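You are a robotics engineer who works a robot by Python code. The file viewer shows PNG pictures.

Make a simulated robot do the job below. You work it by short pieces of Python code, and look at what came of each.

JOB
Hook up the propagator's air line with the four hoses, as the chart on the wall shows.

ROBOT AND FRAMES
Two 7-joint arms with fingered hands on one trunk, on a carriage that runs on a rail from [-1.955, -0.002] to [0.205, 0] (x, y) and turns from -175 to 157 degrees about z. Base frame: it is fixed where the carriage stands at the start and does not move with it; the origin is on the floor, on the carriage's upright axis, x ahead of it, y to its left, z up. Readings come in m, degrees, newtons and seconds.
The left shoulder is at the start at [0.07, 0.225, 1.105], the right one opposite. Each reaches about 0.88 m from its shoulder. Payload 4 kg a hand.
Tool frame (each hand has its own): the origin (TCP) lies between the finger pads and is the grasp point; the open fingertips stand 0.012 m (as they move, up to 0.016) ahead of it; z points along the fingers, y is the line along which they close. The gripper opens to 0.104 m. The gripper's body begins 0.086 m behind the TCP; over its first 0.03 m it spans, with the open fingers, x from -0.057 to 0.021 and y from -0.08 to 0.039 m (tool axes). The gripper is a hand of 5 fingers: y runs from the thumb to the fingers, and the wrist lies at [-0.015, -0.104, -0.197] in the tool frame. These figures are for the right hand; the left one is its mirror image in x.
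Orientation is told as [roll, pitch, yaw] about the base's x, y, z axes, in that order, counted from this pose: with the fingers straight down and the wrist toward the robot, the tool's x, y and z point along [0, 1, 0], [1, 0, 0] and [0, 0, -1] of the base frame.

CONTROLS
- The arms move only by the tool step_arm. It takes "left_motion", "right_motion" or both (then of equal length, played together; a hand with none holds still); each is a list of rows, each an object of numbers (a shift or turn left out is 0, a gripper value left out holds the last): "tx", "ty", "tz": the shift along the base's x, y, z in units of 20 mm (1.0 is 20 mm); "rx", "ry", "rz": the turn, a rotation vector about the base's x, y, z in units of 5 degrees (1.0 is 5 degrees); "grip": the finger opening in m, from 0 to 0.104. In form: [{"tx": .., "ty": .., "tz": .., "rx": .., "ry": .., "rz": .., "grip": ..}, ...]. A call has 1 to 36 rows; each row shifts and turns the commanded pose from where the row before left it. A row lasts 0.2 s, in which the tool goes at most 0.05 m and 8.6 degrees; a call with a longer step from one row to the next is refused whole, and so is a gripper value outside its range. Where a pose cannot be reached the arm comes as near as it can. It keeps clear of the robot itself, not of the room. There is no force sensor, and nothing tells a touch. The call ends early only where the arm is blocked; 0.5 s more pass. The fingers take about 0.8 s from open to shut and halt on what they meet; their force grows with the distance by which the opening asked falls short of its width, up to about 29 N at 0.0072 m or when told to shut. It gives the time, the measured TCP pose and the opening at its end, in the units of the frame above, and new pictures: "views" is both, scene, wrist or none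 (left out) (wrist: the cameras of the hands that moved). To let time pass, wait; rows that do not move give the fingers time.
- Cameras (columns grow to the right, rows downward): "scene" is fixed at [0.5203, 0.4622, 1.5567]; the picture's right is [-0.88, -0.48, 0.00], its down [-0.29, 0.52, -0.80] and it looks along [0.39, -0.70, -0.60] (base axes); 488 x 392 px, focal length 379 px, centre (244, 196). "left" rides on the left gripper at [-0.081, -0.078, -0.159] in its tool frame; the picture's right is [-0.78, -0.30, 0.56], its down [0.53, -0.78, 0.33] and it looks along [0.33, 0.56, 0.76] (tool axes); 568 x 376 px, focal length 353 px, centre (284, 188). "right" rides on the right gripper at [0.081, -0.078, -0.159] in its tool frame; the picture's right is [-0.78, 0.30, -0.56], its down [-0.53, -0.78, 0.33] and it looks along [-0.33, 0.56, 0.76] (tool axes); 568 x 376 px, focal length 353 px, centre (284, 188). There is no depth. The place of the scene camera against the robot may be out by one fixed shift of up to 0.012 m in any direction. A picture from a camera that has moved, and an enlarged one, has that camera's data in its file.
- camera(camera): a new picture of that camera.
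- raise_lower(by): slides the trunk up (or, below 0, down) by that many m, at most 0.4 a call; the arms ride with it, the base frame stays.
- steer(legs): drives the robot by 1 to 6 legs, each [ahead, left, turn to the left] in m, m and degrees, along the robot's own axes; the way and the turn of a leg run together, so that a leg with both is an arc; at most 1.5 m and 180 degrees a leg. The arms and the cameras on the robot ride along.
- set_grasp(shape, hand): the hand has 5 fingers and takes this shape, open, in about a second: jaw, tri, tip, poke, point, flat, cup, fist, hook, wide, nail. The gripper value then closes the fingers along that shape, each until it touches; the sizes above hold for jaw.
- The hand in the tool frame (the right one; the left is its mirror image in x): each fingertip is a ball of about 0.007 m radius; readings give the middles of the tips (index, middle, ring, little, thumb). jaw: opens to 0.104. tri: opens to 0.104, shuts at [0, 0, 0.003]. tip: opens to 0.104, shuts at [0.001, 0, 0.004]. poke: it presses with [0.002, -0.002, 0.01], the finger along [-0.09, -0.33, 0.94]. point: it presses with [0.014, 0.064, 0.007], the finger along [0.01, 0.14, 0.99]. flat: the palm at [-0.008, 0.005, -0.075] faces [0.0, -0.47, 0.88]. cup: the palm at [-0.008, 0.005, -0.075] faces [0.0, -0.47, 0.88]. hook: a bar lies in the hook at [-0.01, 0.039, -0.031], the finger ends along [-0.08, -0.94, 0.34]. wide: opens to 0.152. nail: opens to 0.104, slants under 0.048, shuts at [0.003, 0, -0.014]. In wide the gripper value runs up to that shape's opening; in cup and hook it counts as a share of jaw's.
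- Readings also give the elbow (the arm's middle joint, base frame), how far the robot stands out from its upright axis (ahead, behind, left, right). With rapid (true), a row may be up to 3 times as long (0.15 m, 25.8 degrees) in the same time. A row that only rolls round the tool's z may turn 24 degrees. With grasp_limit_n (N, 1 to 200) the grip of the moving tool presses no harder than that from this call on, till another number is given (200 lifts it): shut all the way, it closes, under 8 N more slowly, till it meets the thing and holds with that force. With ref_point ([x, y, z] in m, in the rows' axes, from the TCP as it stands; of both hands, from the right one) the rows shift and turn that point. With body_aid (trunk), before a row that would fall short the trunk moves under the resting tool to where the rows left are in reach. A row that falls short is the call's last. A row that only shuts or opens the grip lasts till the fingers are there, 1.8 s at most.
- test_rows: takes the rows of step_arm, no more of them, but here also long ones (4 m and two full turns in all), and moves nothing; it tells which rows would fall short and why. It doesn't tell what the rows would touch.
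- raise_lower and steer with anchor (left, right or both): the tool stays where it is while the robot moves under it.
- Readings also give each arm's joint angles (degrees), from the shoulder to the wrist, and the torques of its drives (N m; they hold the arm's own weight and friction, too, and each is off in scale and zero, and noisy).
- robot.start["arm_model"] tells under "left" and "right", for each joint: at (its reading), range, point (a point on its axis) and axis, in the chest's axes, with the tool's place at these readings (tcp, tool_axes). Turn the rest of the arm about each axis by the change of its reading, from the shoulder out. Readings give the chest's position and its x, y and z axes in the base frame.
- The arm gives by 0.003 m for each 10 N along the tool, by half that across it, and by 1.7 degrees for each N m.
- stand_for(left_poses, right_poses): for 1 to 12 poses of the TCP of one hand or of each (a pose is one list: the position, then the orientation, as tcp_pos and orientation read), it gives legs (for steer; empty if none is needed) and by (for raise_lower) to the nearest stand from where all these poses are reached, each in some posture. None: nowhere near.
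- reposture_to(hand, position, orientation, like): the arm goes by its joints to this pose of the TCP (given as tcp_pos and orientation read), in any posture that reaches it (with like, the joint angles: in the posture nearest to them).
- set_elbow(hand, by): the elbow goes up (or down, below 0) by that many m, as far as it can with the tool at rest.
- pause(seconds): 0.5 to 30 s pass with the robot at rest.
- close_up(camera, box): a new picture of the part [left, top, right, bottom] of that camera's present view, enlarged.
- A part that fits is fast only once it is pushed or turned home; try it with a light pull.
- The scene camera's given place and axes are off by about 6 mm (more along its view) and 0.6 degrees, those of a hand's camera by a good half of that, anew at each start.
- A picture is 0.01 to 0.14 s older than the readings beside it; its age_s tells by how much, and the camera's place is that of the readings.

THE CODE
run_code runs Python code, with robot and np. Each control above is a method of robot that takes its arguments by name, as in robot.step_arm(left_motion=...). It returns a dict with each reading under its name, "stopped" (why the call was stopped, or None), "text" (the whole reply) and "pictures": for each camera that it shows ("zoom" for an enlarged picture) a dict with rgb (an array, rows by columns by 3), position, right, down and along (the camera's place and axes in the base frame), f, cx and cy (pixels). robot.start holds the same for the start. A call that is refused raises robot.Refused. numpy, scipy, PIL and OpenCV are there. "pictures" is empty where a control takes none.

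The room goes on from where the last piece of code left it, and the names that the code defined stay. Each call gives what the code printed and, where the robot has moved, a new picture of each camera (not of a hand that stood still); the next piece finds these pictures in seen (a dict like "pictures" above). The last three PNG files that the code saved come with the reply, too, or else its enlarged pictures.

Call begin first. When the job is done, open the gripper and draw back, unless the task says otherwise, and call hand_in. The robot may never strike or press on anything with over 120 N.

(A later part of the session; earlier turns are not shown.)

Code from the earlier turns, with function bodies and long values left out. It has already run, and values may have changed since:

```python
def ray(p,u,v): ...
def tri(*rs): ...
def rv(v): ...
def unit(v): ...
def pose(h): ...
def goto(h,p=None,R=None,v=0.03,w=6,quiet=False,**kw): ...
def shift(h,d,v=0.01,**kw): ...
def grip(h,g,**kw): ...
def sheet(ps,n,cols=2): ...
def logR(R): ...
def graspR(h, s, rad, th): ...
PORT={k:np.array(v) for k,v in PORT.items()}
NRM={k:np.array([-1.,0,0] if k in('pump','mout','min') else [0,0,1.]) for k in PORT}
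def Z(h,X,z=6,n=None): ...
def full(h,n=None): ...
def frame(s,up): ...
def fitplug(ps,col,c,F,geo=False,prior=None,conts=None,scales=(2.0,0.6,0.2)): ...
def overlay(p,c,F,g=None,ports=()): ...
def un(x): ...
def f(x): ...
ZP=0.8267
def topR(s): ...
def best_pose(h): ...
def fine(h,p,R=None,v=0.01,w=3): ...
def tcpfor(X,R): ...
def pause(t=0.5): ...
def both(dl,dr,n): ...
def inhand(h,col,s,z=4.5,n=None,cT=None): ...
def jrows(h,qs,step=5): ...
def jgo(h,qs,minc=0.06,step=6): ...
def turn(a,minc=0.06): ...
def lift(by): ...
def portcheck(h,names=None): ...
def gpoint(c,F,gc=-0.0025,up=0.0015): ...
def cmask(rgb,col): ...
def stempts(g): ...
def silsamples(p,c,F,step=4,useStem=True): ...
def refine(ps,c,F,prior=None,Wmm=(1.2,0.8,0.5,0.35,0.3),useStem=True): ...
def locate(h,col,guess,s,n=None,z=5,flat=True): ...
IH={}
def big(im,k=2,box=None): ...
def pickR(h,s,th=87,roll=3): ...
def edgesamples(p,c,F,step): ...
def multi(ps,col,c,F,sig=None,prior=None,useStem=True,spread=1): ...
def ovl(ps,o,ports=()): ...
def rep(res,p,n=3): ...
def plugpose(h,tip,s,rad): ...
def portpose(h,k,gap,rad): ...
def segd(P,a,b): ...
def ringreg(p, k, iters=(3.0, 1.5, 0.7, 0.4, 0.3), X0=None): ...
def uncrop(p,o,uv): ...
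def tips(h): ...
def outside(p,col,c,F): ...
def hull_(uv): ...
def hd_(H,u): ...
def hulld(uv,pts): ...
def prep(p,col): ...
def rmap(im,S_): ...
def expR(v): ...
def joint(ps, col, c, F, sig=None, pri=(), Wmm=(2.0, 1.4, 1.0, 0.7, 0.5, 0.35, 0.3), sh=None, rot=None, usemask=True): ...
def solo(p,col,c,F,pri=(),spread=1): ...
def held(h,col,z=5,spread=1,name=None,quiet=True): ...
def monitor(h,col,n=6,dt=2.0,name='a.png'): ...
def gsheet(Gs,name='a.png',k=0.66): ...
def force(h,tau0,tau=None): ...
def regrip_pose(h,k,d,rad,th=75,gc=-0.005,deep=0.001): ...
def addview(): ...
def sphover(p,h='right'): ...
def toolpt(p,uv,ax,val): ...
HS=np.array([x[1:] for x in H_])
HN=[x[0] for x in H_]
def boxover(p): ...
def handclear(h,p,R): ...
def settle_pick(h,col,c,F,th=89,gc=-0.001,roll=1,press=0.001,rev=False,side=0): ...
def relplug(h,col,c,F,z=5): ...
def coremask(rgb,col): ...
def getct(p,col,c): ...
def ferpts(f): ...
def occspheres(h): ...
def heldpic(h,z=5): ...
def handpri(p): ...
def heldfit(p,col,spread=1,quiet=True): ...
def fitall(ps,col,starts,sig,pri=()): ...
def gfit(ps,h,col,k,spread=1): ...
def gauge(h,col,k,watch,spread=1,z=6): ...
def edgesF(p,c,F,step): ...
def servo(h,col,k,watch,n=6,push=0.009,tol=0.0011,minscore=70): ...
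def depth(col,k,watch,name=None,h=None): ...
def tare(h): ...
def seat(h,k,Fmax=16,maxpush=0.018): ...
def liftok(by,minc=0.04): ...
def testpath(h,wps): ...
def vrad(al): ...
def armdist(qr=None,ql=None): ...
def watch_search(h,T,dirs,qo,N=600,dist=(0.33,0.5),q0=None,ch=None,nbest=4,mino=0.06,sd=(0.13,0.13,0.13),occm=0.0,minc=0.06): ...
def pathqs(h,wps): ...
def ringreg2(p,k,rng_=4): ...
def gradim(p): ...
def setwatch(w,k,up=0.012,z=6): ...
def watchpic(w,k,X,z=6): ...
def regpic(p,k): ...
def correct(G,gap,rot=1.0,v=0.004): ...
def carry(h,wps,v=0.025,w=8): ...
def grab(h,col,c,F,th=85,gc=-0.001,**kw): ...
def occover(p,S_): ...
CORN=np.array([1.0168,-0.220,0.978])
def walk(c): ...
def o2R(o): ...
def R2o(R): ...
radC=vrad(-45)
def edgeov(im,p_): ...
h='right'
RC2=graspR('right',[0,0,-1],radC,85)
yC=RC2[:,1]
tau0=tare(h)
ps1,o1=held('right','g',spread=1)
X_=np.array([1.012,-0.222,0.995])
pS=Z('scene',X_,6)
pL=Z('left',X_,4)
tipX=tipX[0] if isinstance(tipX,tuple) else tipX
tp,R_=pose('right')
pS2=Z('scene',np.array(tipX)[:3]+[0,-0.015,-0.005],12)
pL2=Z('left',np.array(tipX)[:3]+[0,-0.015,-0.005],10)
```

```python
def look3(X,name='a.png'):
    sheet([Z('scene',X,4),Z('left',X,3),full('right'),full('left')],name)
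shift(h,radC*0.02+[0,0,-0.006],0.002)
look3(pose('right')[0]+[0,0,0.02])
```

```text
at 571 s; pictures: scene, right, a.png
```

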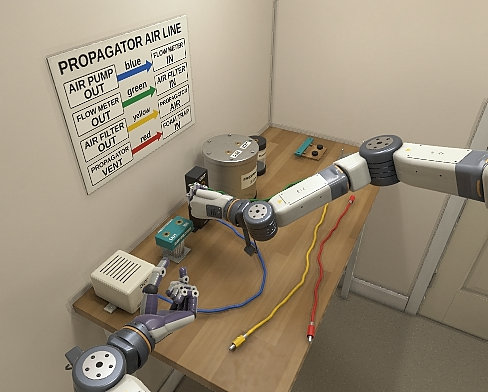

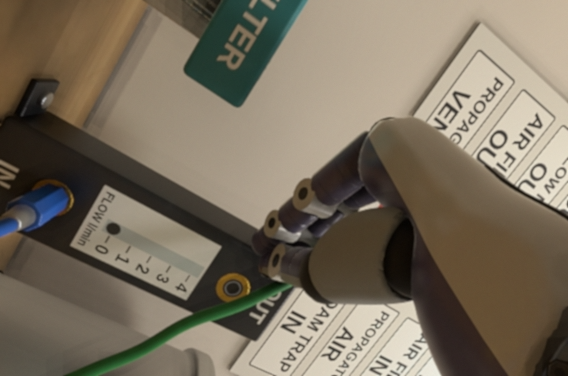

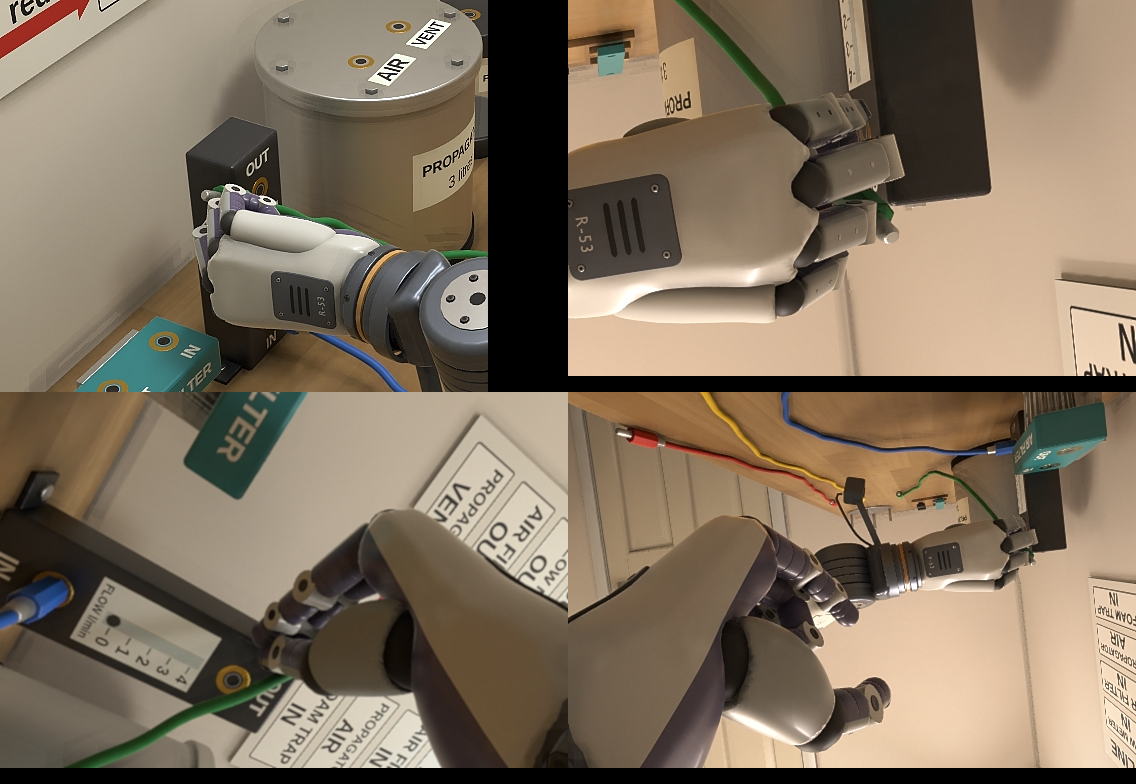

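```python
wps=[(np.array([0.965,-0.18,0.935]),graspR(h,[0,0,-1],vrad(-42),85)),(np.array([0.94,-0.16,0.895]),graspR(h,[0,0,-1],vrad(-38),77)),(np.array([0.925,-0.14,0.853]),graspR(h,[0,0,-1],vrad(-35),62))]
for w_ in wps:print(handclear(h,*w_))
testpath(h,wps)
goto(h,*wps[0],v=0.003,w=1)
look3(pose('right')[0]+[0,0,0.02])
```

```text
[(15, 'filter', 'idip'), (23, 'table', 'cam'), (64, 'meter', 'mdip')]
[(8, 'table', 'cam'), (33, 'filter', 'mdip'), (95, 'meter', 'mdip')]
[(15, 'table', 'cam'), (47, 'filter', 'mdip'), (101, 'pump', 'mpip')]
reach True 
    [ 61.5  39.4 -89.   85.  -26.3 -62.9  22. ] 0.0 52 (0.021, 'filter', 'ipip')
    [ 57.6  40.4 -87.1  88.6 -23.6 -59.2  23.2] 0.0 54 (0.008, 'table', 'cam')
    [ 56.2  41.1 -84.4  89.1 -10.9 -50.9  22.3] 0.0 55 (0.011, 'table', 'cam')
right at [ 0.9668 -0.1801  0.935 ] [-85.0, -0.1, 47.6] err mm [ 1.8 -0.1  0. ] deg 0.41 q [63.8, 38.9, -92.2, 84.4, -25.1, -63.8, 23.7]
at 578 s; pictures: scene, right, a.png
```

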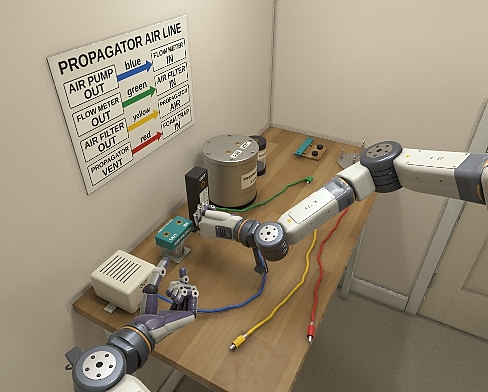

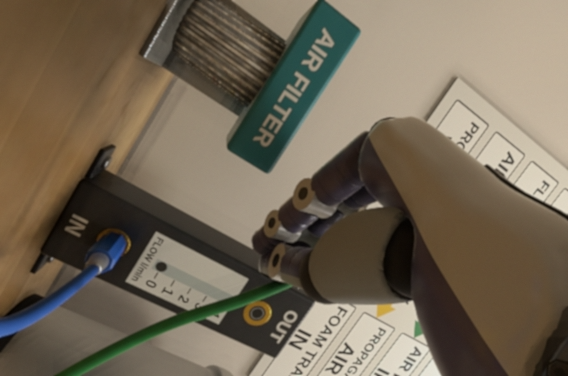

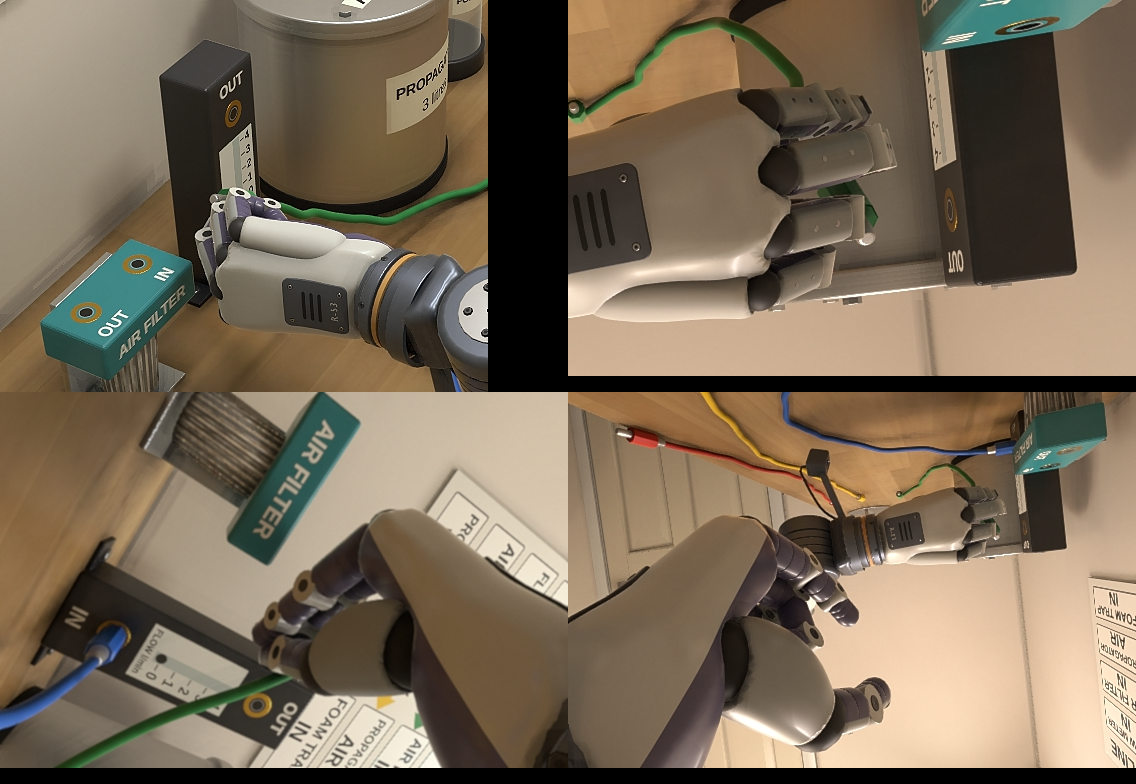

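```python
wps=[(np.array([0.935,-0.16,0.898]),graspR(h,[0,0,-1],vrad(-38),74)),(np.array([0.915,-0.15,0.850]),graspR(h,[0,0,-1],vrad(-35),59))]
for w_ in wps:print(handclear(h,*w_))
goto(h,*wps[0],v=0.003,w=1);pa_=Z('scene',pose('right')[0]+[0,0,0.02],4)
goto(h,*wps[1],v=0.003,w=1)
X_=pose('right')[0]+[0,0,0.02];sheet([pa_,Z('scene',X_,4),full('right'),Z('left',X_,2)],'a.png')
```

```text
[(21, 'table', 'cam'), (38, 'filter', 'mdip'), (98, 'meter', 'mdip')]
[(17, 'table', 'idip'), (57, 'filter', 'mdip'), (115, 'pump', 'mpip')]
right at [ 0.9344 -0.1607  0.8975] [-73.8, 0.3, 52.1] err mm [-0.6 -0.7 -0.5] deg 0.37 q [61.2, 41.8, -90.6, 91.1, -18.4, -59.6, 24.1]
right at [ 0.9155 -0.149   0.8502] [-59.4, 0.0, 55.2] err mm [0.5 1.  0.2] deg 0.45 q [60.5, 43.7, -90.4, 91.8, -7.5, -50.6, 26.0]
at 590 s; pictures: scene, right, a.png
```

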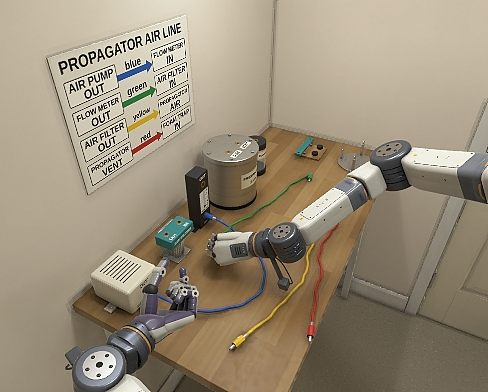

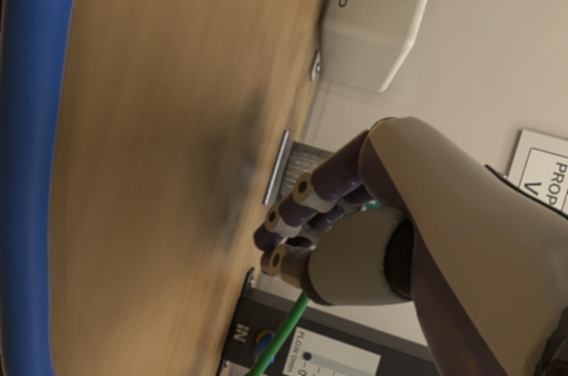

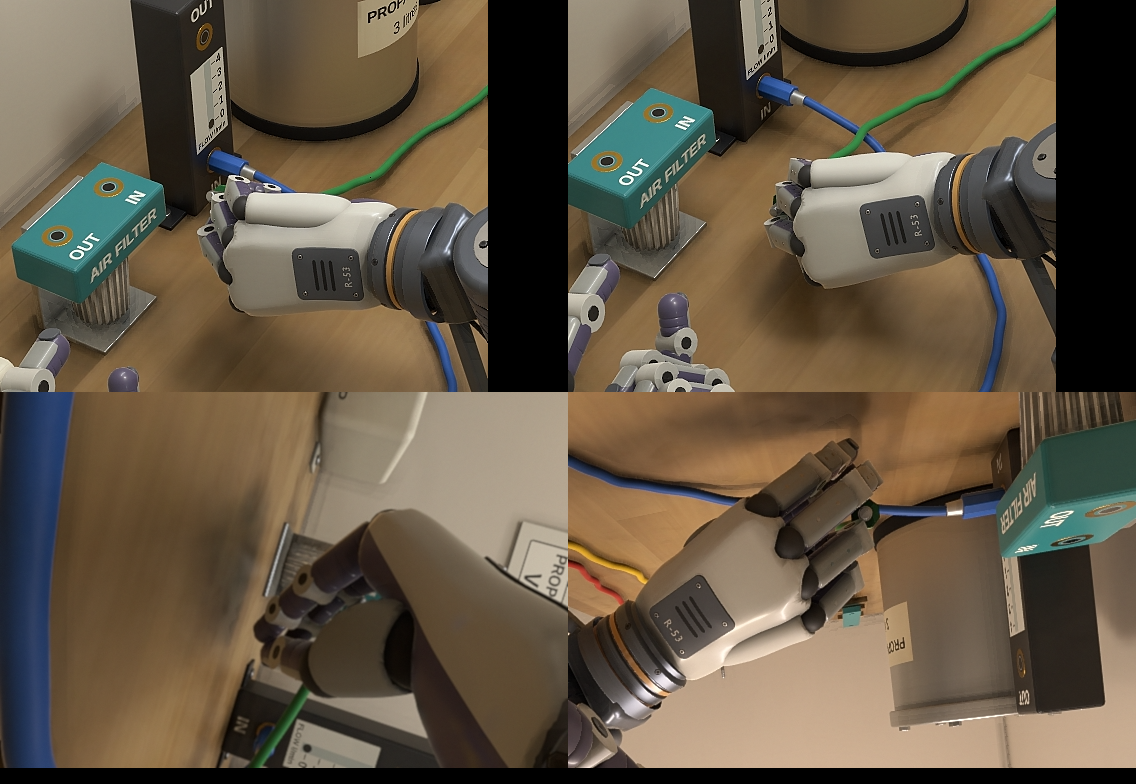

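```python
wps=[(np.array([0.905,-0.145,0.839]),graspR(h,[0,0,-1],vrad(-30),40)),(np.array([0.895,-0.145,0.835]),graspR(h,[0,0,-1],vrad(-25),15))]
for w_ in wps:print(handclear(h,*w_))
testpath(h,wps);print([armdist(qr=q) for q in pathqs(h,wps)[::3]])
goto(h,*wps[0],v=0.003,w=1.5);X_=pose('right')[0]+[0,0,0.02];pa_=Z('scene',X_,4);pb_=full('right')
goto(h,*wps[1],v=0.003,w=1.5)
X_=pose('right')[0]+[0,0,0.02];sheet([pa_,pb_,Z('scene',X_,4),full('right')],'a.png')
```

```text
[(10, 'table', 'idip'), (62, 'filter', 'little'), (118, 'pump', 'mpip')]
[(11, 'table', 'idip'), (48, 'filter', 'little'), (105, 'meter', 'little')]
reach True 
    [ 66.1  47.6 -91.1  90.1  22.8 -35.8  13.1] 0.0 52 (0.019, 'table', 'tip')
    [ 75.3  46.5 -97.4  76.5  90.9 -30.8 -34.2] 0.0 48 (0.018, 'table', 'tip')
[0.184, 0.187, 0.189, 0.19, 0.193, 0.197]
right at [ 0.905  -0.1453  0.8388] [-39.8, -0.3, 59.9] err mm [ 0.  -0.3 -0.2] deg 0.37 q [67.6, 47.5, -93.4, 90.0, 22.7, -35.3, 14.9]
right at [ 0.8945 -0.1448  0.8349] [-14.9, 0.3, 65.2] err mm [-0.5  0.2 -0.1] deg 0.37 q [78.2, 45.9, -102.5, 76.1, 94.4, -28.8, -35.0]
at 601 s; pictures: scene, right, a.png
```

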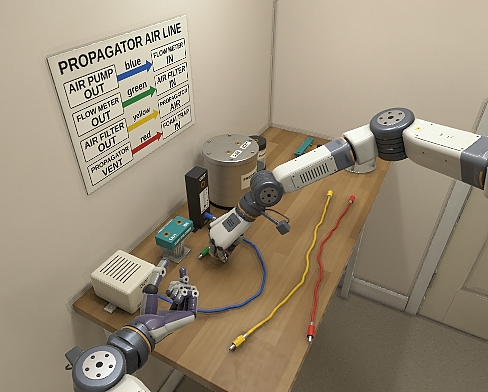

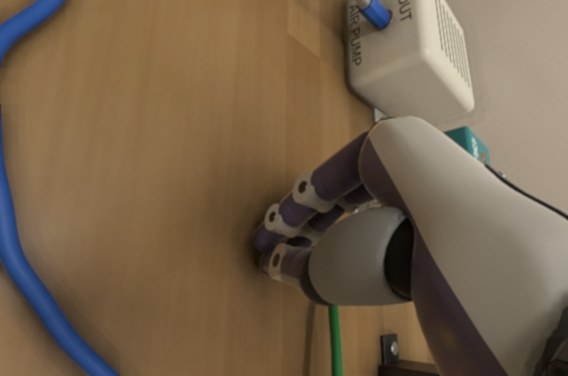

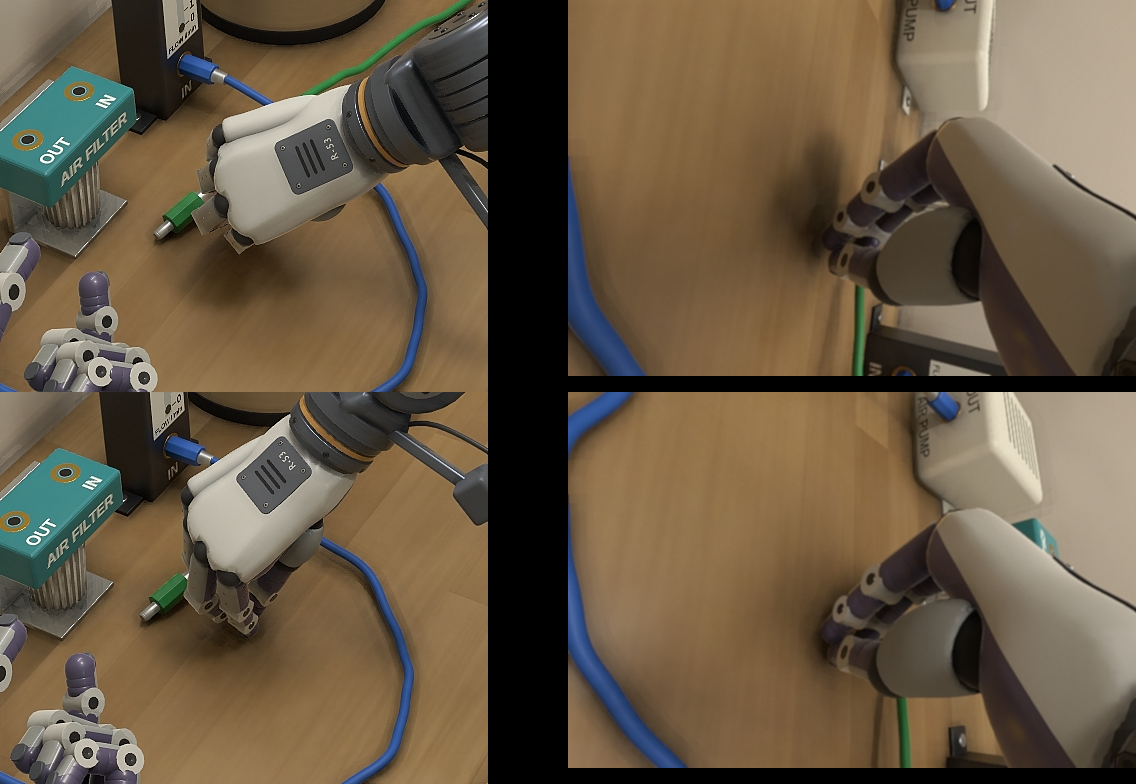

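```python
shift(h,[-0.01,0,0.05],0.01)
pS=Z('scene',[0.93,-0.125,0.827],6)
g_=locate('scene','g',[0.94,-0.125,ZP],[0.2,1,0],'a.png')
Rg=pickR(h,g_[1][:,0],85,1);pg=tcpfor(gpoint(g_[0],g_[1],-0.001,0.0),Rg)
print(handclear(h,pg,Rg)); testpath(h,[(pg+[-0.02,0,0.05],Rg)])
```

```text
scene g c [ 0.9507 -0.1402  0.8267] s [ 0.1314  0.9913 -0.0002] roll 1.1 (0.84, 0.0) rel tcp 
[(-4, 'filter', 'ipip'), (8, 'table', 'mdip'), (41, 'meter', 'lmcp')]
reach True 
    [ 70.4  40.7 -82.   78.9  43.8 -58.9  67.5] 0.0 44 (0.016, 'filter', 'ipip')
at 607 s; pictures: scene, right, a.png
```

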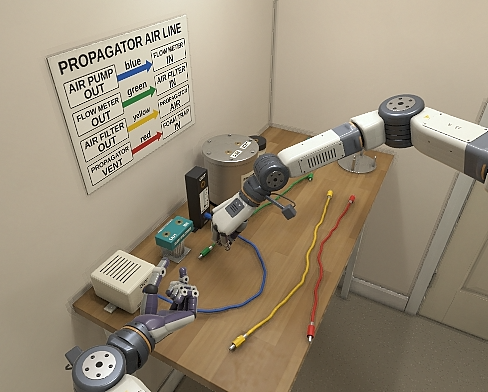

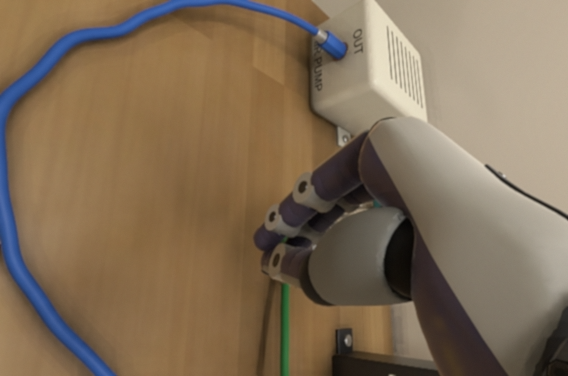

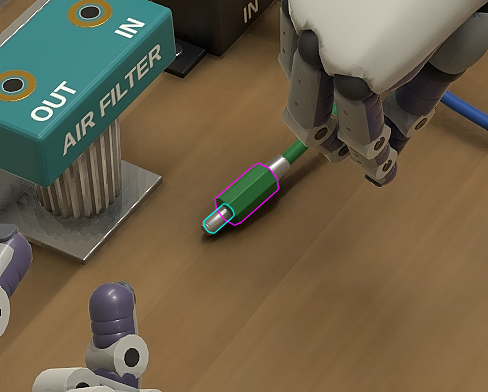

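```python
for n_,s_ in zip(HN,HS):print(n_,np.round(s_*1000))
for r_ in(0,6,10,14):
    Rg=graspR(h,g_[1][:,0],[-np.sin(np.radians(r_)),0,np.cos(np.radians(r_))],85);pg=tcpfor(gpoint(g_[0],g_[1],-0.001,0.003),Rg)
    print(r_,handclear(h,pg,Rg),handclear(h,pg+[0,0,0.03],Rg))
```

```text
idip [ 9. 23. -8. 10.]
mdip [-9. 23. -8. 10.]
ipip [ 10.  35. -31.  12.]
mpip [ -9.  37. -31.  12.]
iprox [ 10.  33. -55.  12.]
mprox [ -9.  36. -55.  12.]
imcp [ 10.  28. -81.  13.]
mmcp [-12.  30. -81.  13.]
lmcp [-42.  24. -84.  15.]
ring [-27.  27. -43.  12.]
little [-46.  22. -50.  12.]
tip [  0. -26. -15.  12.]
tprox [  0. -32. -32.  12.]
tmp [  1. -37. -49.  12.]
meta [  4. -29. -78.  18.]
palm1 [   2.   -2. -102.   19.]
palm2 [ -38.   -5. -102.   20.]
thenar [  -2.  -36. -110.   23.]
hypo [ -30.  -36. -112.   25.]
flange [ -15.  -62. -141.   36.]
neck [ -15.  -80. -165.   40.]
brk [  50.  -82. -166.   12.]
cam [  86.  -86. -170.   22.]
wrist [ -15. -104. -197.   55.]
0 [(-5, 'filter', 'ipip'), (11, 'table', 'mdip'), (40, 'meter', 'lmcp')] [(-5, 'filter', 'ipip'), (40, 'meter', 'lmcp'), (41, 'table', 'mdip')]
6 [(-1, 'filter', 'ipip'), (13, 'table', 'mdip'), (48, 'meter', 'lmcp')] [(-1, 'filter', 'ipip'), (43, 'table', 'mdip'), (48, 'meter', 'lmcp')]
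10 [(2, 'filter', 'ipip'), (12, 'table', 'tip'), (53, 'meter', 'little')] [(2, 'filter', 'ipip'), (42, 'table', 'tip'), (53, 'meter', 'little')]
14 [(5, 'filter', 'ipip'), (10, 'table', 'tip'), (56, 'meter', 'little')] [(5, 'filter', 'ipip'), (40, 'table', 'tip'), (56, 'meter', 'little')]
at 607 s; pictures: none, as the robot has not moved
```

```python
sH=unit([0.2,1,0]);RH=graspR(h,sH,[-0.1,0,1],88);pH=np.array([0.94,-0.19,0.885])
print(handclear(h,pH,RH),handclear(h,pH-[0,0,0.05],RH))
wps=[(np.array([0.90,-0.175,0.895]),RH),(pH,RH)];testpath(h,wps)
grip(h,0.028,grasp_limit_n=200)
carry(h,wps,v=0.015,w=6)
XH=np.array([0.942,-0.185,0.83]);pR=Z(h,XH,3);pS=Z('scene',XH,6);pL=Z('left',XH,5)
sheet([pR,pS,pL],'a.png')
```

```text
[(30, 'filter', 'ipip'), (35, 'meter', 'mpip'), (65, 'table', 'mdip')] [(15, 'table', 'mdip'), (29, 'filter', 'ipip'), (35, 'meter', 'mpip')]
reach True 
    [ 67.9  47.5 -80.2  91.5  34.4 -66.2  75.4] 0.0 44 (0.055, 'filter', 'ipip')
    [ 67.8  44.2 -79.1  80.6  36.2 -60.4  69.7] 0.0 52 (0.03, 'filter', 'ipip')
opening 0.0276 [[0.0095, 0.0213, 0.0039], [-0.0098, 0.0214, 0.0041], [-0.0253, -0.0066, -0.0554], [-0.0356, -0.0077, -0.0621], [0.0001, -0.0224, 0.0026]]
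  [0.8992, -0.1757, 0.8964] [ 77.  48. -93.  92.  38. -62.  81.] (0.165, 'meter', 'flange') (0.0276, [[9.5, 21.3, 3.9], [-9.8, 21.4, 4.1], [0.1, -22.4, 2.6]])
  [0.9413, -0.1891, 0.8858] [ 79.  44. -95.  80.  42. -56.  76.] (0.119, 'meter', 'flange') (0.0276, [[9.5, 21.3, 3.9], [-9.8, 21.4, 4.1], [0.1, -22.4, 2.6]])
at 614 s; pictures: scene, right, a.png
```

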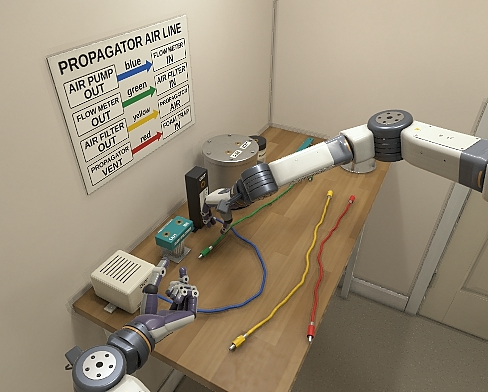

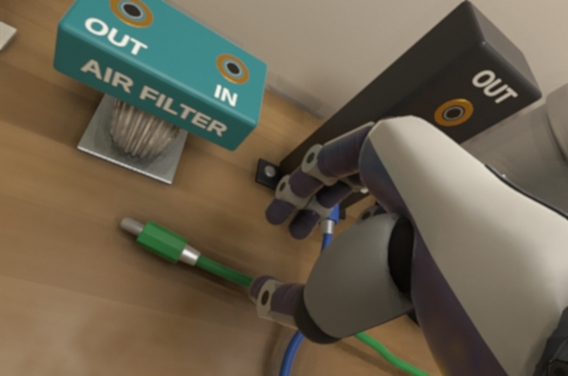

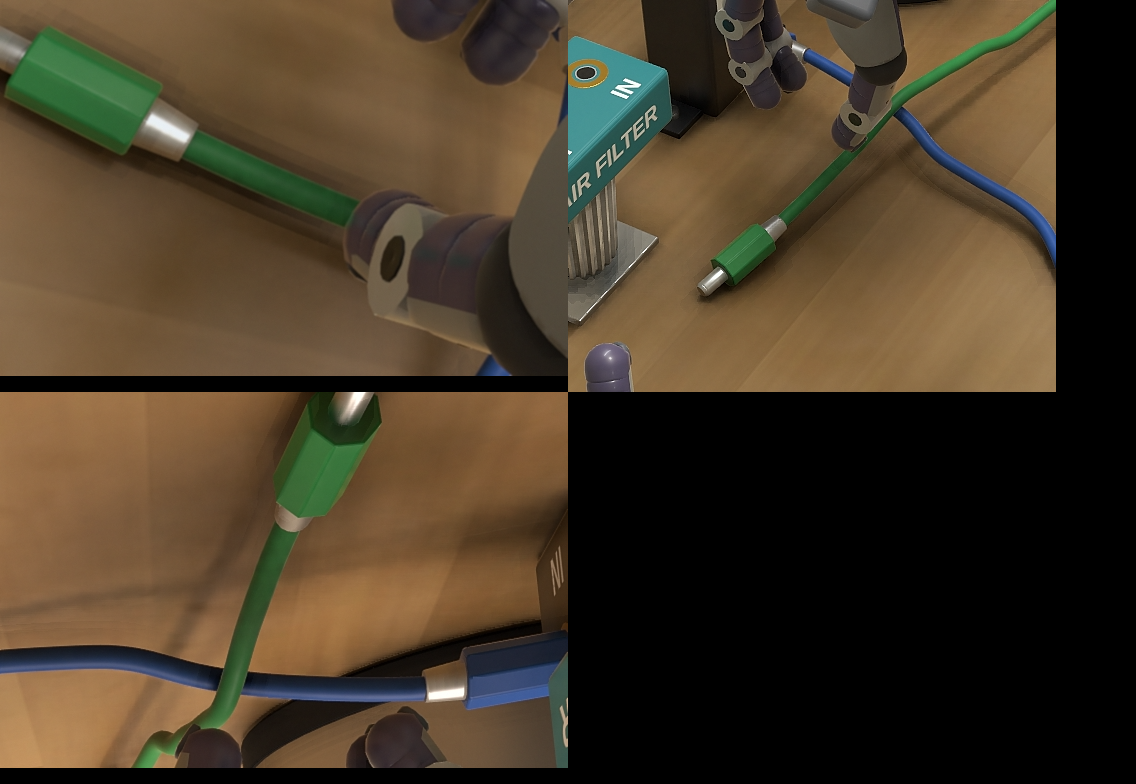

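```python
a_=tri(ray(pR,190,143),ray(pS,215,221),ray(pL,289,135));print(a_)
best=min(((tri(ray(pR,350,212),ray(pL,u,v))) for u,v in np.linspace([275,170],[228,300],40)),key=lambda x:x[1][0]);print(best)
print(tri(ray(pS,330,106),ray(pL,232,292)))
```

```text
(array([ 0.9422, -0.1601,  0.8356]), [0.0006, 0.0007, 0.0002])
(array([ 0.9367, -0.1958,  0.8406]), [0.0, 0.0])
(array([ 0.9309, -0.2447,  0.8445]), [0.0004, 0.0004])
at 614 s; pictures: none, as the robot has not moved
```

```python
pH=np.array([0.9385,-0.186,0.8415]);print(handclear(h,pH,RH))
fine(h,pH,RH,v=0.008);grip(h,0.0,grasp_limit_n=10)
shift(h,[-0.01,0,0.012],0.005);pa_=full(h)
RH2=graspR(h,unit([0.05,1,0]),[0,0,1],88)
goto(h,[0.865,-0.165,0.85],RH2,v=0.01,w=2);goto(h,[0.865,-0.165,0.834],RH2,v=0.005)
grip(h,0.029,grasp_limit_n=200);shift(h,[0,0.01,0.03],0.01)
sheet([pa_,full(h),Z('scene',[0.87,-0.2,0.83],3)],'a.png')
```

```text
[(22, 'table', 'mdip'), (26, 'filter', 'ipip'), (38, 'meter', 'mpip')]
right fine err mm [-0.   0.1 -0.7] deg [ 0.   0.1 -0.1]
opening 0.0 [[0.0101, 0.0056, 0.005], [-0.008, 0.0063, 0.0064], [-0.0253, -0.0066, -0.0554], [-0.0356, -0.0077, -0.0621], [-0.0002, -0.0135, 0.0051]]
right at [ 0.8638 -0.165   0.8494] [2.0, -0.4, -2.7] err mm [-1.2  0.  -0.6] deg 0.43 q [75.2, 49.6, -97.0, 93.2, 41.7, -55.1, 75.3]
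right at [ 0.8669 -0.166   0.8367] [1.7, 0.1, -2.7] err mm [ 1.9 -1.   2.7] deg 0.36 q [73.9, 48.5, -97.1, 91.1, 41.2, -54.0, 75.2]
opening 0.0302 [[0.0096, 0.022, 0.004], [-0.0075, 0.0212, 0.0046], [-0.0245, -0.0062, -0.0561], [-0.0357, -0.0085, -0.0619], [0.0001, -0.0227, 0.002]]
at 625 s; pictures: scene, right, a.png
```

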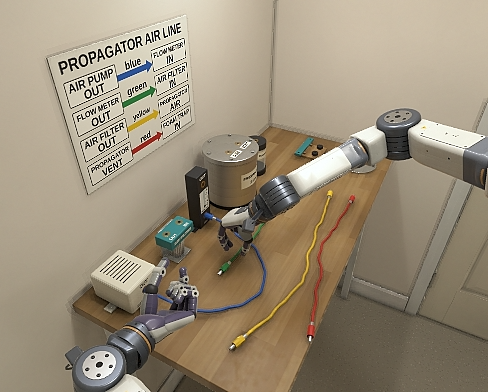

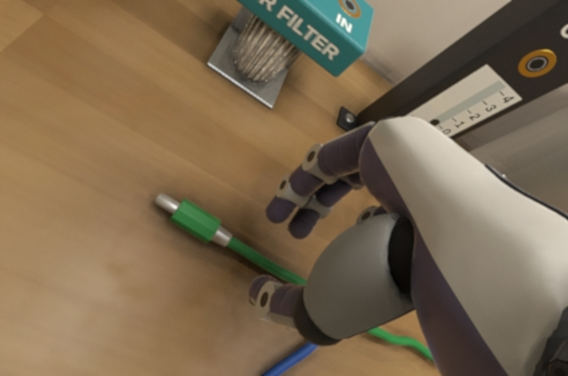

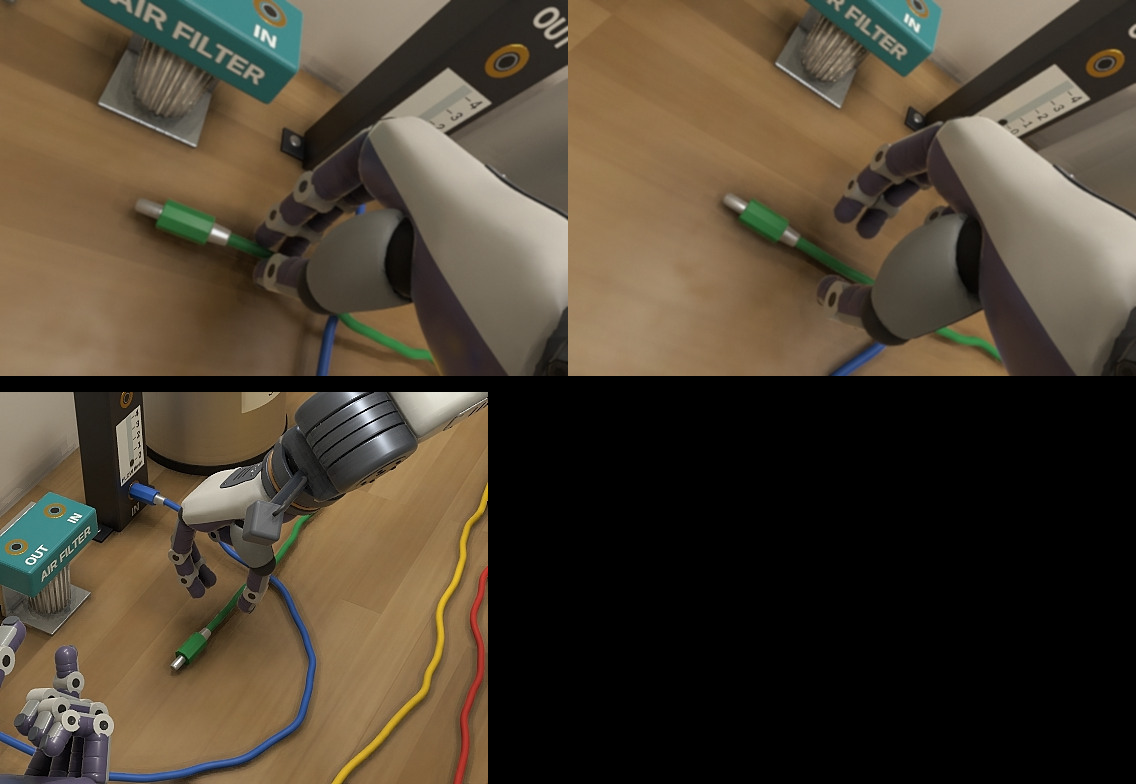

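```python
g_=locate('scene','g',[0.875,-0.115,ZP],[0.1,1,0])
g2=locate(h,'g',g_[0],g_[1][:,0],flat=False)
sheet([g_[2],g2[2]],'a.png')
def upwps(h,k,al,gap=0.012,th=85,mid=None):
    p1,R1=pose(h);Rb=graspR(h,-NRM[k],vrad(al),th);pb=PORT[k]+NRM[k]*(gap+0.027);a=logR(Rb@R1.T)
    return [(np.array([p1[0]+0.01,p1[1]-0.01,p1[2]+0.05]),expR(a*0.2)@R1),((p1+pb)/2*[1,1,0]+[0,0,pb[2]+0.01],expR(a*0.65)@R1),(pb+[-0.01,0,0.015],Rb)]
wps=upwps(h,'fin',-13);testpath(h,wps);print([armdist(qr=q) for q in pathqs(h,wps)[::3]])
```

```text
scene g c [ 0.8754 -0.1161  0.8267] s [ 0.074   0.9973 -0.0001] roll 3.7 (0.87, 0.002) rel tcp 
right g c [ 0.8758 -0.1148  0.8283] s [ 0.1108  0.9915 -0.0689] roll 4.2 (0.96, 0.002) rel tcp [  9.7  41.9 -37.6]
reach True 
    [ 78.4  50.6 -95.2 100.9  30.2 -62.5  63.9] 0.0 43 (0.065, 'table', 'tip')
    [ 73.9  47.  -94.7  96.8  -4.  -51.9  39.7] 0.0 43 (0.075, 'filter', 'ipip')
    [ 65.6  43.4 -88.1  78.1 -45.7 -25.2  38.2] 0.0 49 (0.037, 'filter', 'ipip')
[0.135, 0.138, 0.144, 0.146, 0.156, 0.156, 0.158, 0.167]
at 625 s; pictures: scene, a.png
```

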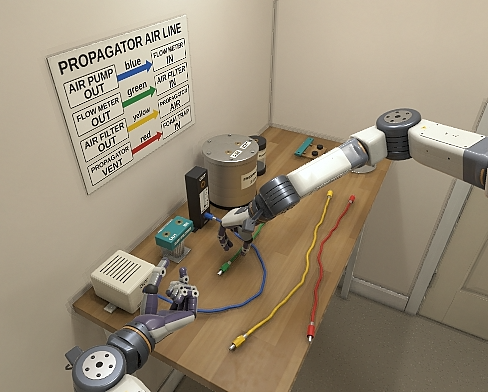

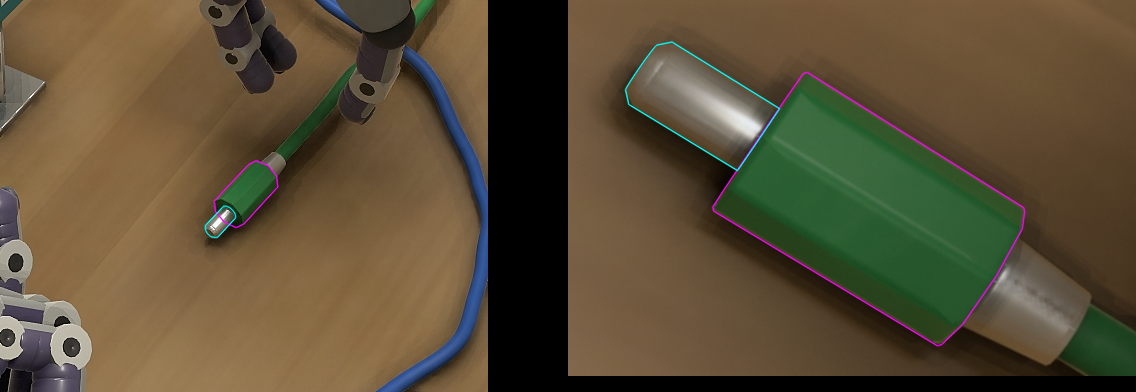

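```python
cg=g2[0].copy();cg[2]=ZP+0.0005
ps0,o0=grab(h,'g',cg,g2[1],th=87)
wps=upwps(h,'fin',-13);carry(h,wps,v=0.03,w=8)
ps1,o1=held(h,'g')
G=gauge(h,'g','fin',['left','scene'])
sheet(ovl(ps0,o0)+ovl(G['ps'],G['o'],['fin']),'a.png')
```

```text
opening 0.0302 [[0.0096, 0.022, 0.004], [-0.0075, 0.0212, 0.0046], [-0.0257, -0.0072, -0.0546], [-0.0357, -0.0085, -0.0619], [0.0001, -0.0227, 0.002]]
right at [ 0.8749 -0.1154  0.8493] [2.9, -0.9, -6.4] err mm [-0.7  0.6 -1.4] deg 0.14 q [75.5, 41.9, -96.4, 89.9, 40.2, -60.2, 82.1]
 plug [ 0.8759 -0.1151  0.8275] [ 0.112  0.991 -0.076] [189.8] err [-0.6  0.9 18.4] deg [-0.   0.1  0. ]
 plug [ 0.8764 -0.1146  0.8276] [ 0.117  0.99  -0.081] [207.7] err [1.4 0.  5.6] deg [0. 0. 0.]
 plug [ 0.8763 -0.1154  0.8276] [ 0.115  0.99  -0.078] [207.9] err [-0.6 -0.7  1.7] deg [0. 0. 0.]
opening 0.0119 [[0.0082, 0.0119, 0.0041], [-0.0093, 0.0123, 0.0045], [-0.0247, -0.0074, -0.0574], [-0.0352, -0.0079, -0.0637], [0.0006, -0.013, 0.0019]]
  c [1.2 0.5 5.5] s [ 0.998 -0.001  0.061] tip [27.1  0.5  7.1] [ 0. -0.] [158.9]
  [0.8848, -0.1277, 0.8967] [  80.   43. -101.   97.   28.  -64.   74.] (0.167, 'table', 'flange') (0.0107, [[8.7, 11.9, 4.2], [-9.5, 12.6, 4.5], [0.1, -12.3, 3.3]])
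  [0.9493, -0.1221, 0.9612] [  88.   41. -114.   96.   -3.  -55.   54.] (0.118, 'table', 'cam') (0.0105, [[8.7, 11.9, 4.2], [-8.2, 11.7, 4.5], [0.1, -12.3, 3.3]])
  [1.0103, -0.1311, 0.9658] [  84.   41. -118.   79.  -45.  -35.   58.] (0.054, 'table', 'cam') (0.0098, [[8.2, 11.4, 3.3], [-8.2, 11.7, 4.5], [0.1, -12.3, 3.3]])
  c [0.4 0.6 6.3] s [0.997 0.067 0.041] tip [26.3  2.3  7.4] [-0.  0.] [147.7]
  c [0.3 0.6 6.3] s [0.997 0.067 0.04 ] tip [26.3  2.3  7.4] [-0.  0.] [150.5]
t 634.8 gap 26.2 lat [-8.04 -0.24  0.  ] turn [-4.5 -3.7  0. ] shifts [ 0.  -0.   0.  -0.   0.8 -0.4] [35.0, 7.5, 108.5] reg [([-0.3, 0.7], 0.96), (1, 1)] in hand [ 1.3 -0.8  3.7] [1.   0.06 0.02] 0.7
at 637 s; pictures: scene, right, a.png
```

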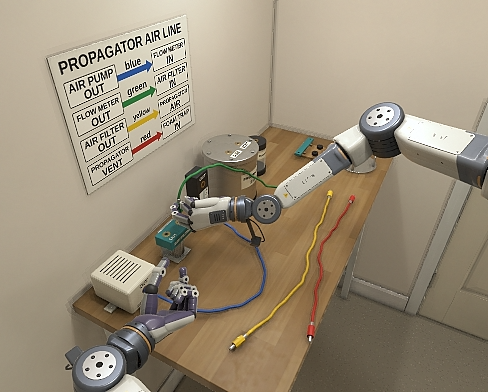

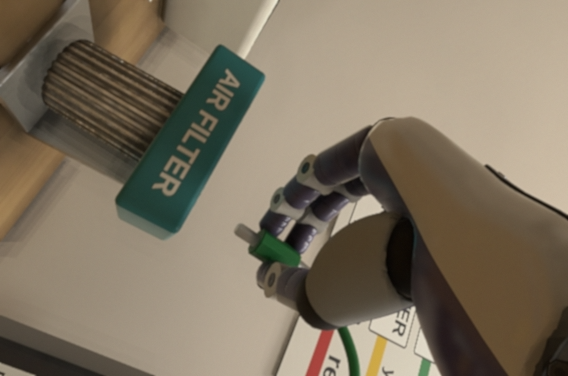

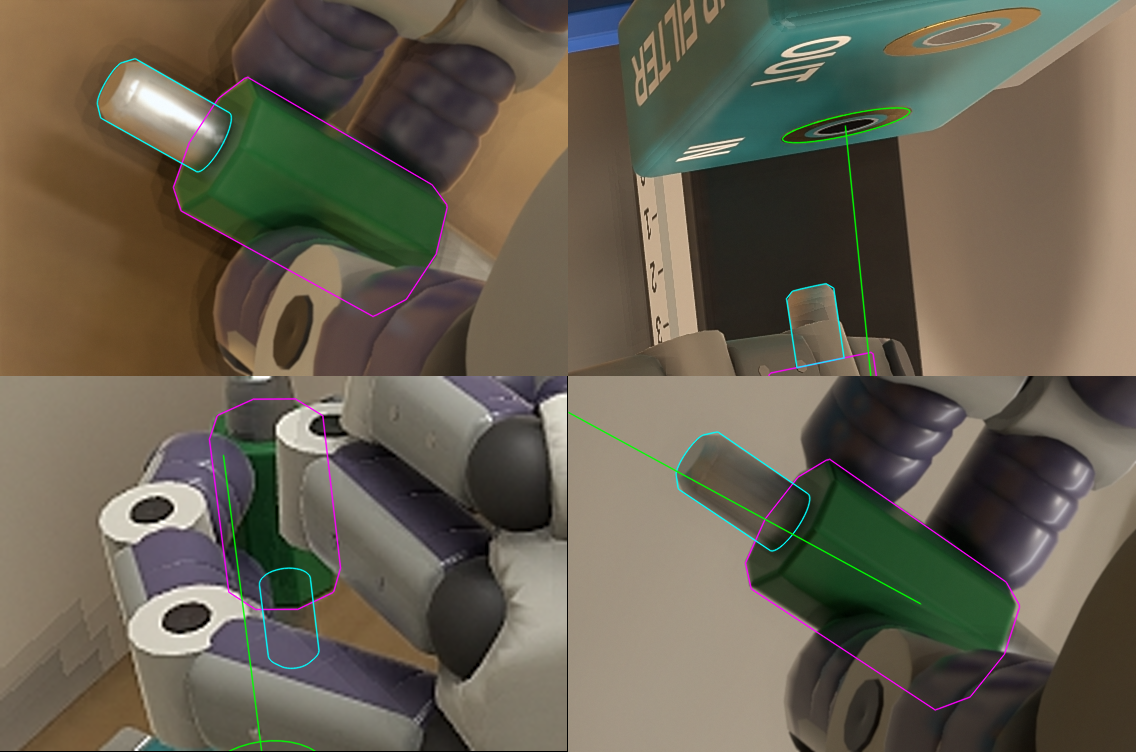

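```python
correct(G,0.006,0.7,v=0.008)
pause(0.5);tau0=tare(h)
Gs=servo(h,'g','fin',['left','scene'],push=0.007)
print('F',np.round(force(h,tau0),1),handclear(h,*pose(h)))
gsheet(Gs)
```

```text
c [1.2 0.7 6.7] s [0.99  0.097 0.1  ] tip [27.   3.2  9.3] [-0.  0.] [142.8]
t 642.4 gap 4.4 lat [1.93 0.24 0.  ] turn [-2.4  3.2  0. ] shifts [-0.  -0.   0.  -0.  -0.3  0. ] [35.4, -0.3, 116.2] reg [([-0.3, 0.7], 0.93), (1, 1)] in hand [ 2.2 -0.2  4.8] [0.99 0.09 0.08] 0.7
  c [0.9 0.6 6.3] s [0.983 0.069 0.169] tip [26.5  2.4 10.7] [-0. -0.] [140.8]
t 645.5 gap 3.7 lat [ 1.74 -0.09  0.  ] turn [ 1.9  4.7 -0. ] shifts [-0.  -0.1 -0.  -0.   1.1 -0.3] [29.1, -9.4, 116.8] reg [([-0.3, 0.7], 0.93), (1, 1)] in hand [ 2.  -0.6  3.9] [0.98 0.07 0.16] 0.7
  c [0.9 0.5 6.2] s [0.961 0.058 0.272] tip [25.9  2.  13.3] [-0. -0.] [116.1]
t 648.4 gap 2.5 lat [ 3.42 -2.47  0.  ] turn [ 1.9  7.8 -0. ] shifts [-0.  -0.   0.  -0.   1.1 -0.7] [31.2, -8.9, 110.4] reg [([-0.3, 0.7], 0.92), (1, 1)] in hand [ 2.  -0.8  3.8] [0.96 0.07 0.28] 0.7
  c [0.5 0.1 6.5] s [0.807 0.089 0.584] tip [21.5  2.5 21.7] [-0. -0.] [107.9]
t 651.5 gap 8.8 lat [10.96  0.71  0.  ] turn [ 3.1 21.  -0. ] shifts [-0.  -0.  -0.  -0.   0.1 -0.1] [66.7, 0.9, 102.6] reg [([-0.5, 0.8], 0.92), (1, 1)] in hand [0.6 0.  6.4] [0.8  0.09 0.59] 0.7
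  c [0.6 0.1 6.5] s [0.809 0.091 0.581] tip [21.6  2.5 21.6] [-0. -0.] [110.2]
t 654.5 gap 6.3 lat [ 0.01 -1.08  0.  ] turn [ 0.3  4.  -0. ] shifts [-0.  -0.  -0.  -0.   0.8  0.3] [86.7, 0.1, 104.3] reg [([-0.3, 0.7], 0.93), (1, 1)] in hand [0.6 0.  6.3] [0.81 0.09 0.58] 0.7
  c [1.  0.8 6.8] s [0.826 0.078 0.558] tip [22.4  2.8 21.3] [-0. -0.] [106.6]
t 655.4 gap 3.0 lat [0.71 0.9  0.  ] turn [ 0.3  0.6 -0. ] shifts [-0.  -0.   0.  -0.   0.9  0.3] [61.3, 2.0, 100.4] reg [([-0.3, 0.8], 0.91), (1, 1)] in hand [0.9 0.8 6.9] [0.81 0.09 0.57] 0.6
F [ 6.1  2.2 -3. ] [(21, 'filter', 'idip'), (57, 'meter', 'tip'), (95, 'pump', 'ipip')]
at 657 s; pictures: scene, right, a.png
```

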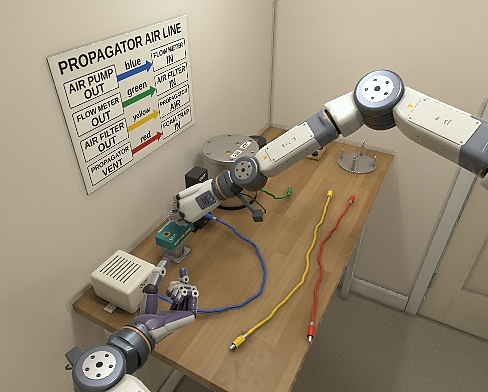

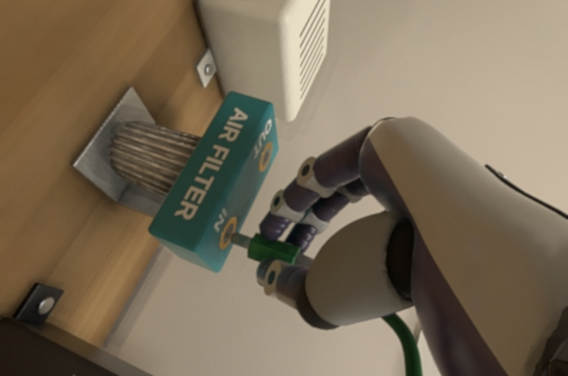

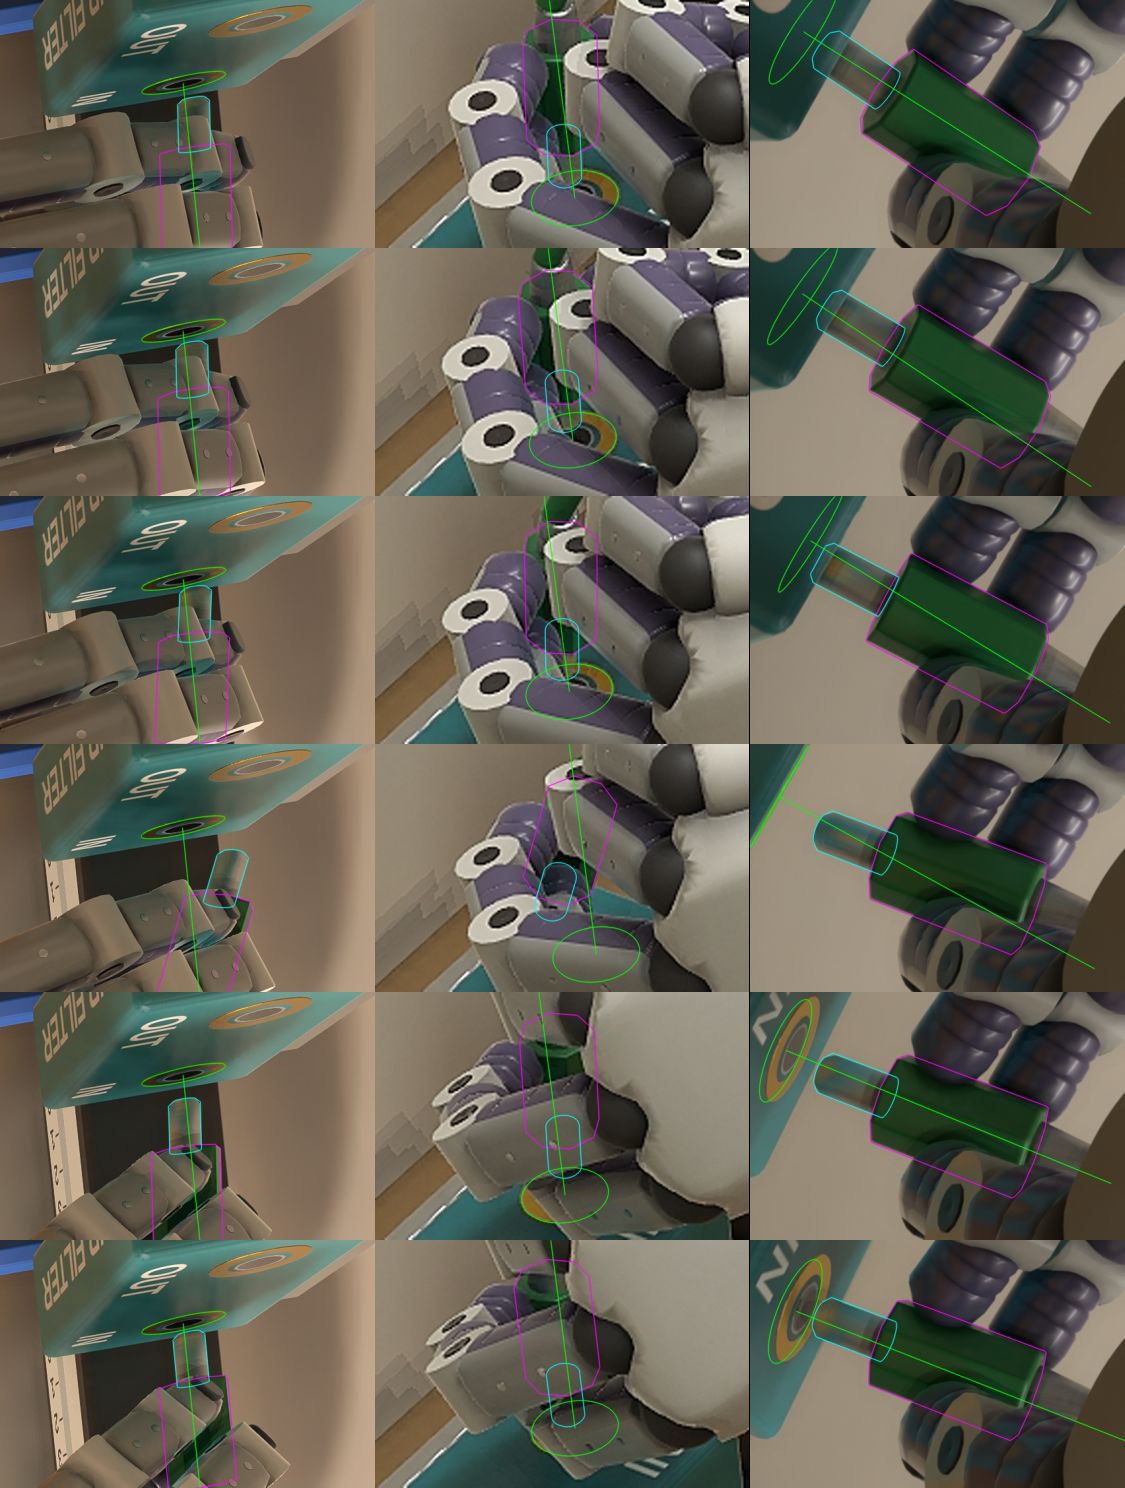

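```python
pause(0.5);tau0=tare(h)
Gs=servo(h,'g','fin',['left'],push=0.007,n=3)
print('F',np.round(force(h,tau0),1),handclear(h,*pose(h)))
gsheet(Gs,k=0.9)
```

```text
c [0.5 0.8 6.8] s [0.808 0.094 0.581] tip [21.5  3.2 21.9] [-0. -0.] [105.1]
t 657.1 gap 3.0 lat [ 0.76 -0.07  0.  ] turn [-0.1  2.   0. ] shifts [-0.  -0.   0.8  0.6] [80.4, 103.0] reg [([-0.3, 0.7], 0.91)] in hand [0.4 0.8 7. ] [0.8  0.1  0.59] 0.5
pushed (0.0097, [[8.7, 10.2, 4.2], [-10.3, 11.1, 3.6], [-1.3, -12.1, 2.8]])
  c [-0.3  0.8  6.4] s [0.781 0.113 0.614] tip [20.   3.7 22.4] [-0. -0.] [103.4]
t 658.2 gap -3.9 lat [-0.42  1.55  0.  ] turn [-0.5  1.5  0. ] shifts [-0.  -0.   0.8  0.6] [64.5, 95.9] reg [([0.2, 0.0], 0.91)] in hand [-0.3  0.8  6.4] [0.8  0.1  0.59] 0.5
F [ 1.3 -1.1 -4.3] [(12, 'filter', 'idip'), (59, 'meter', 'tip'), (89, 'pump', 'ipip')]
at 658 s; pictures: scene, right, a.png
```

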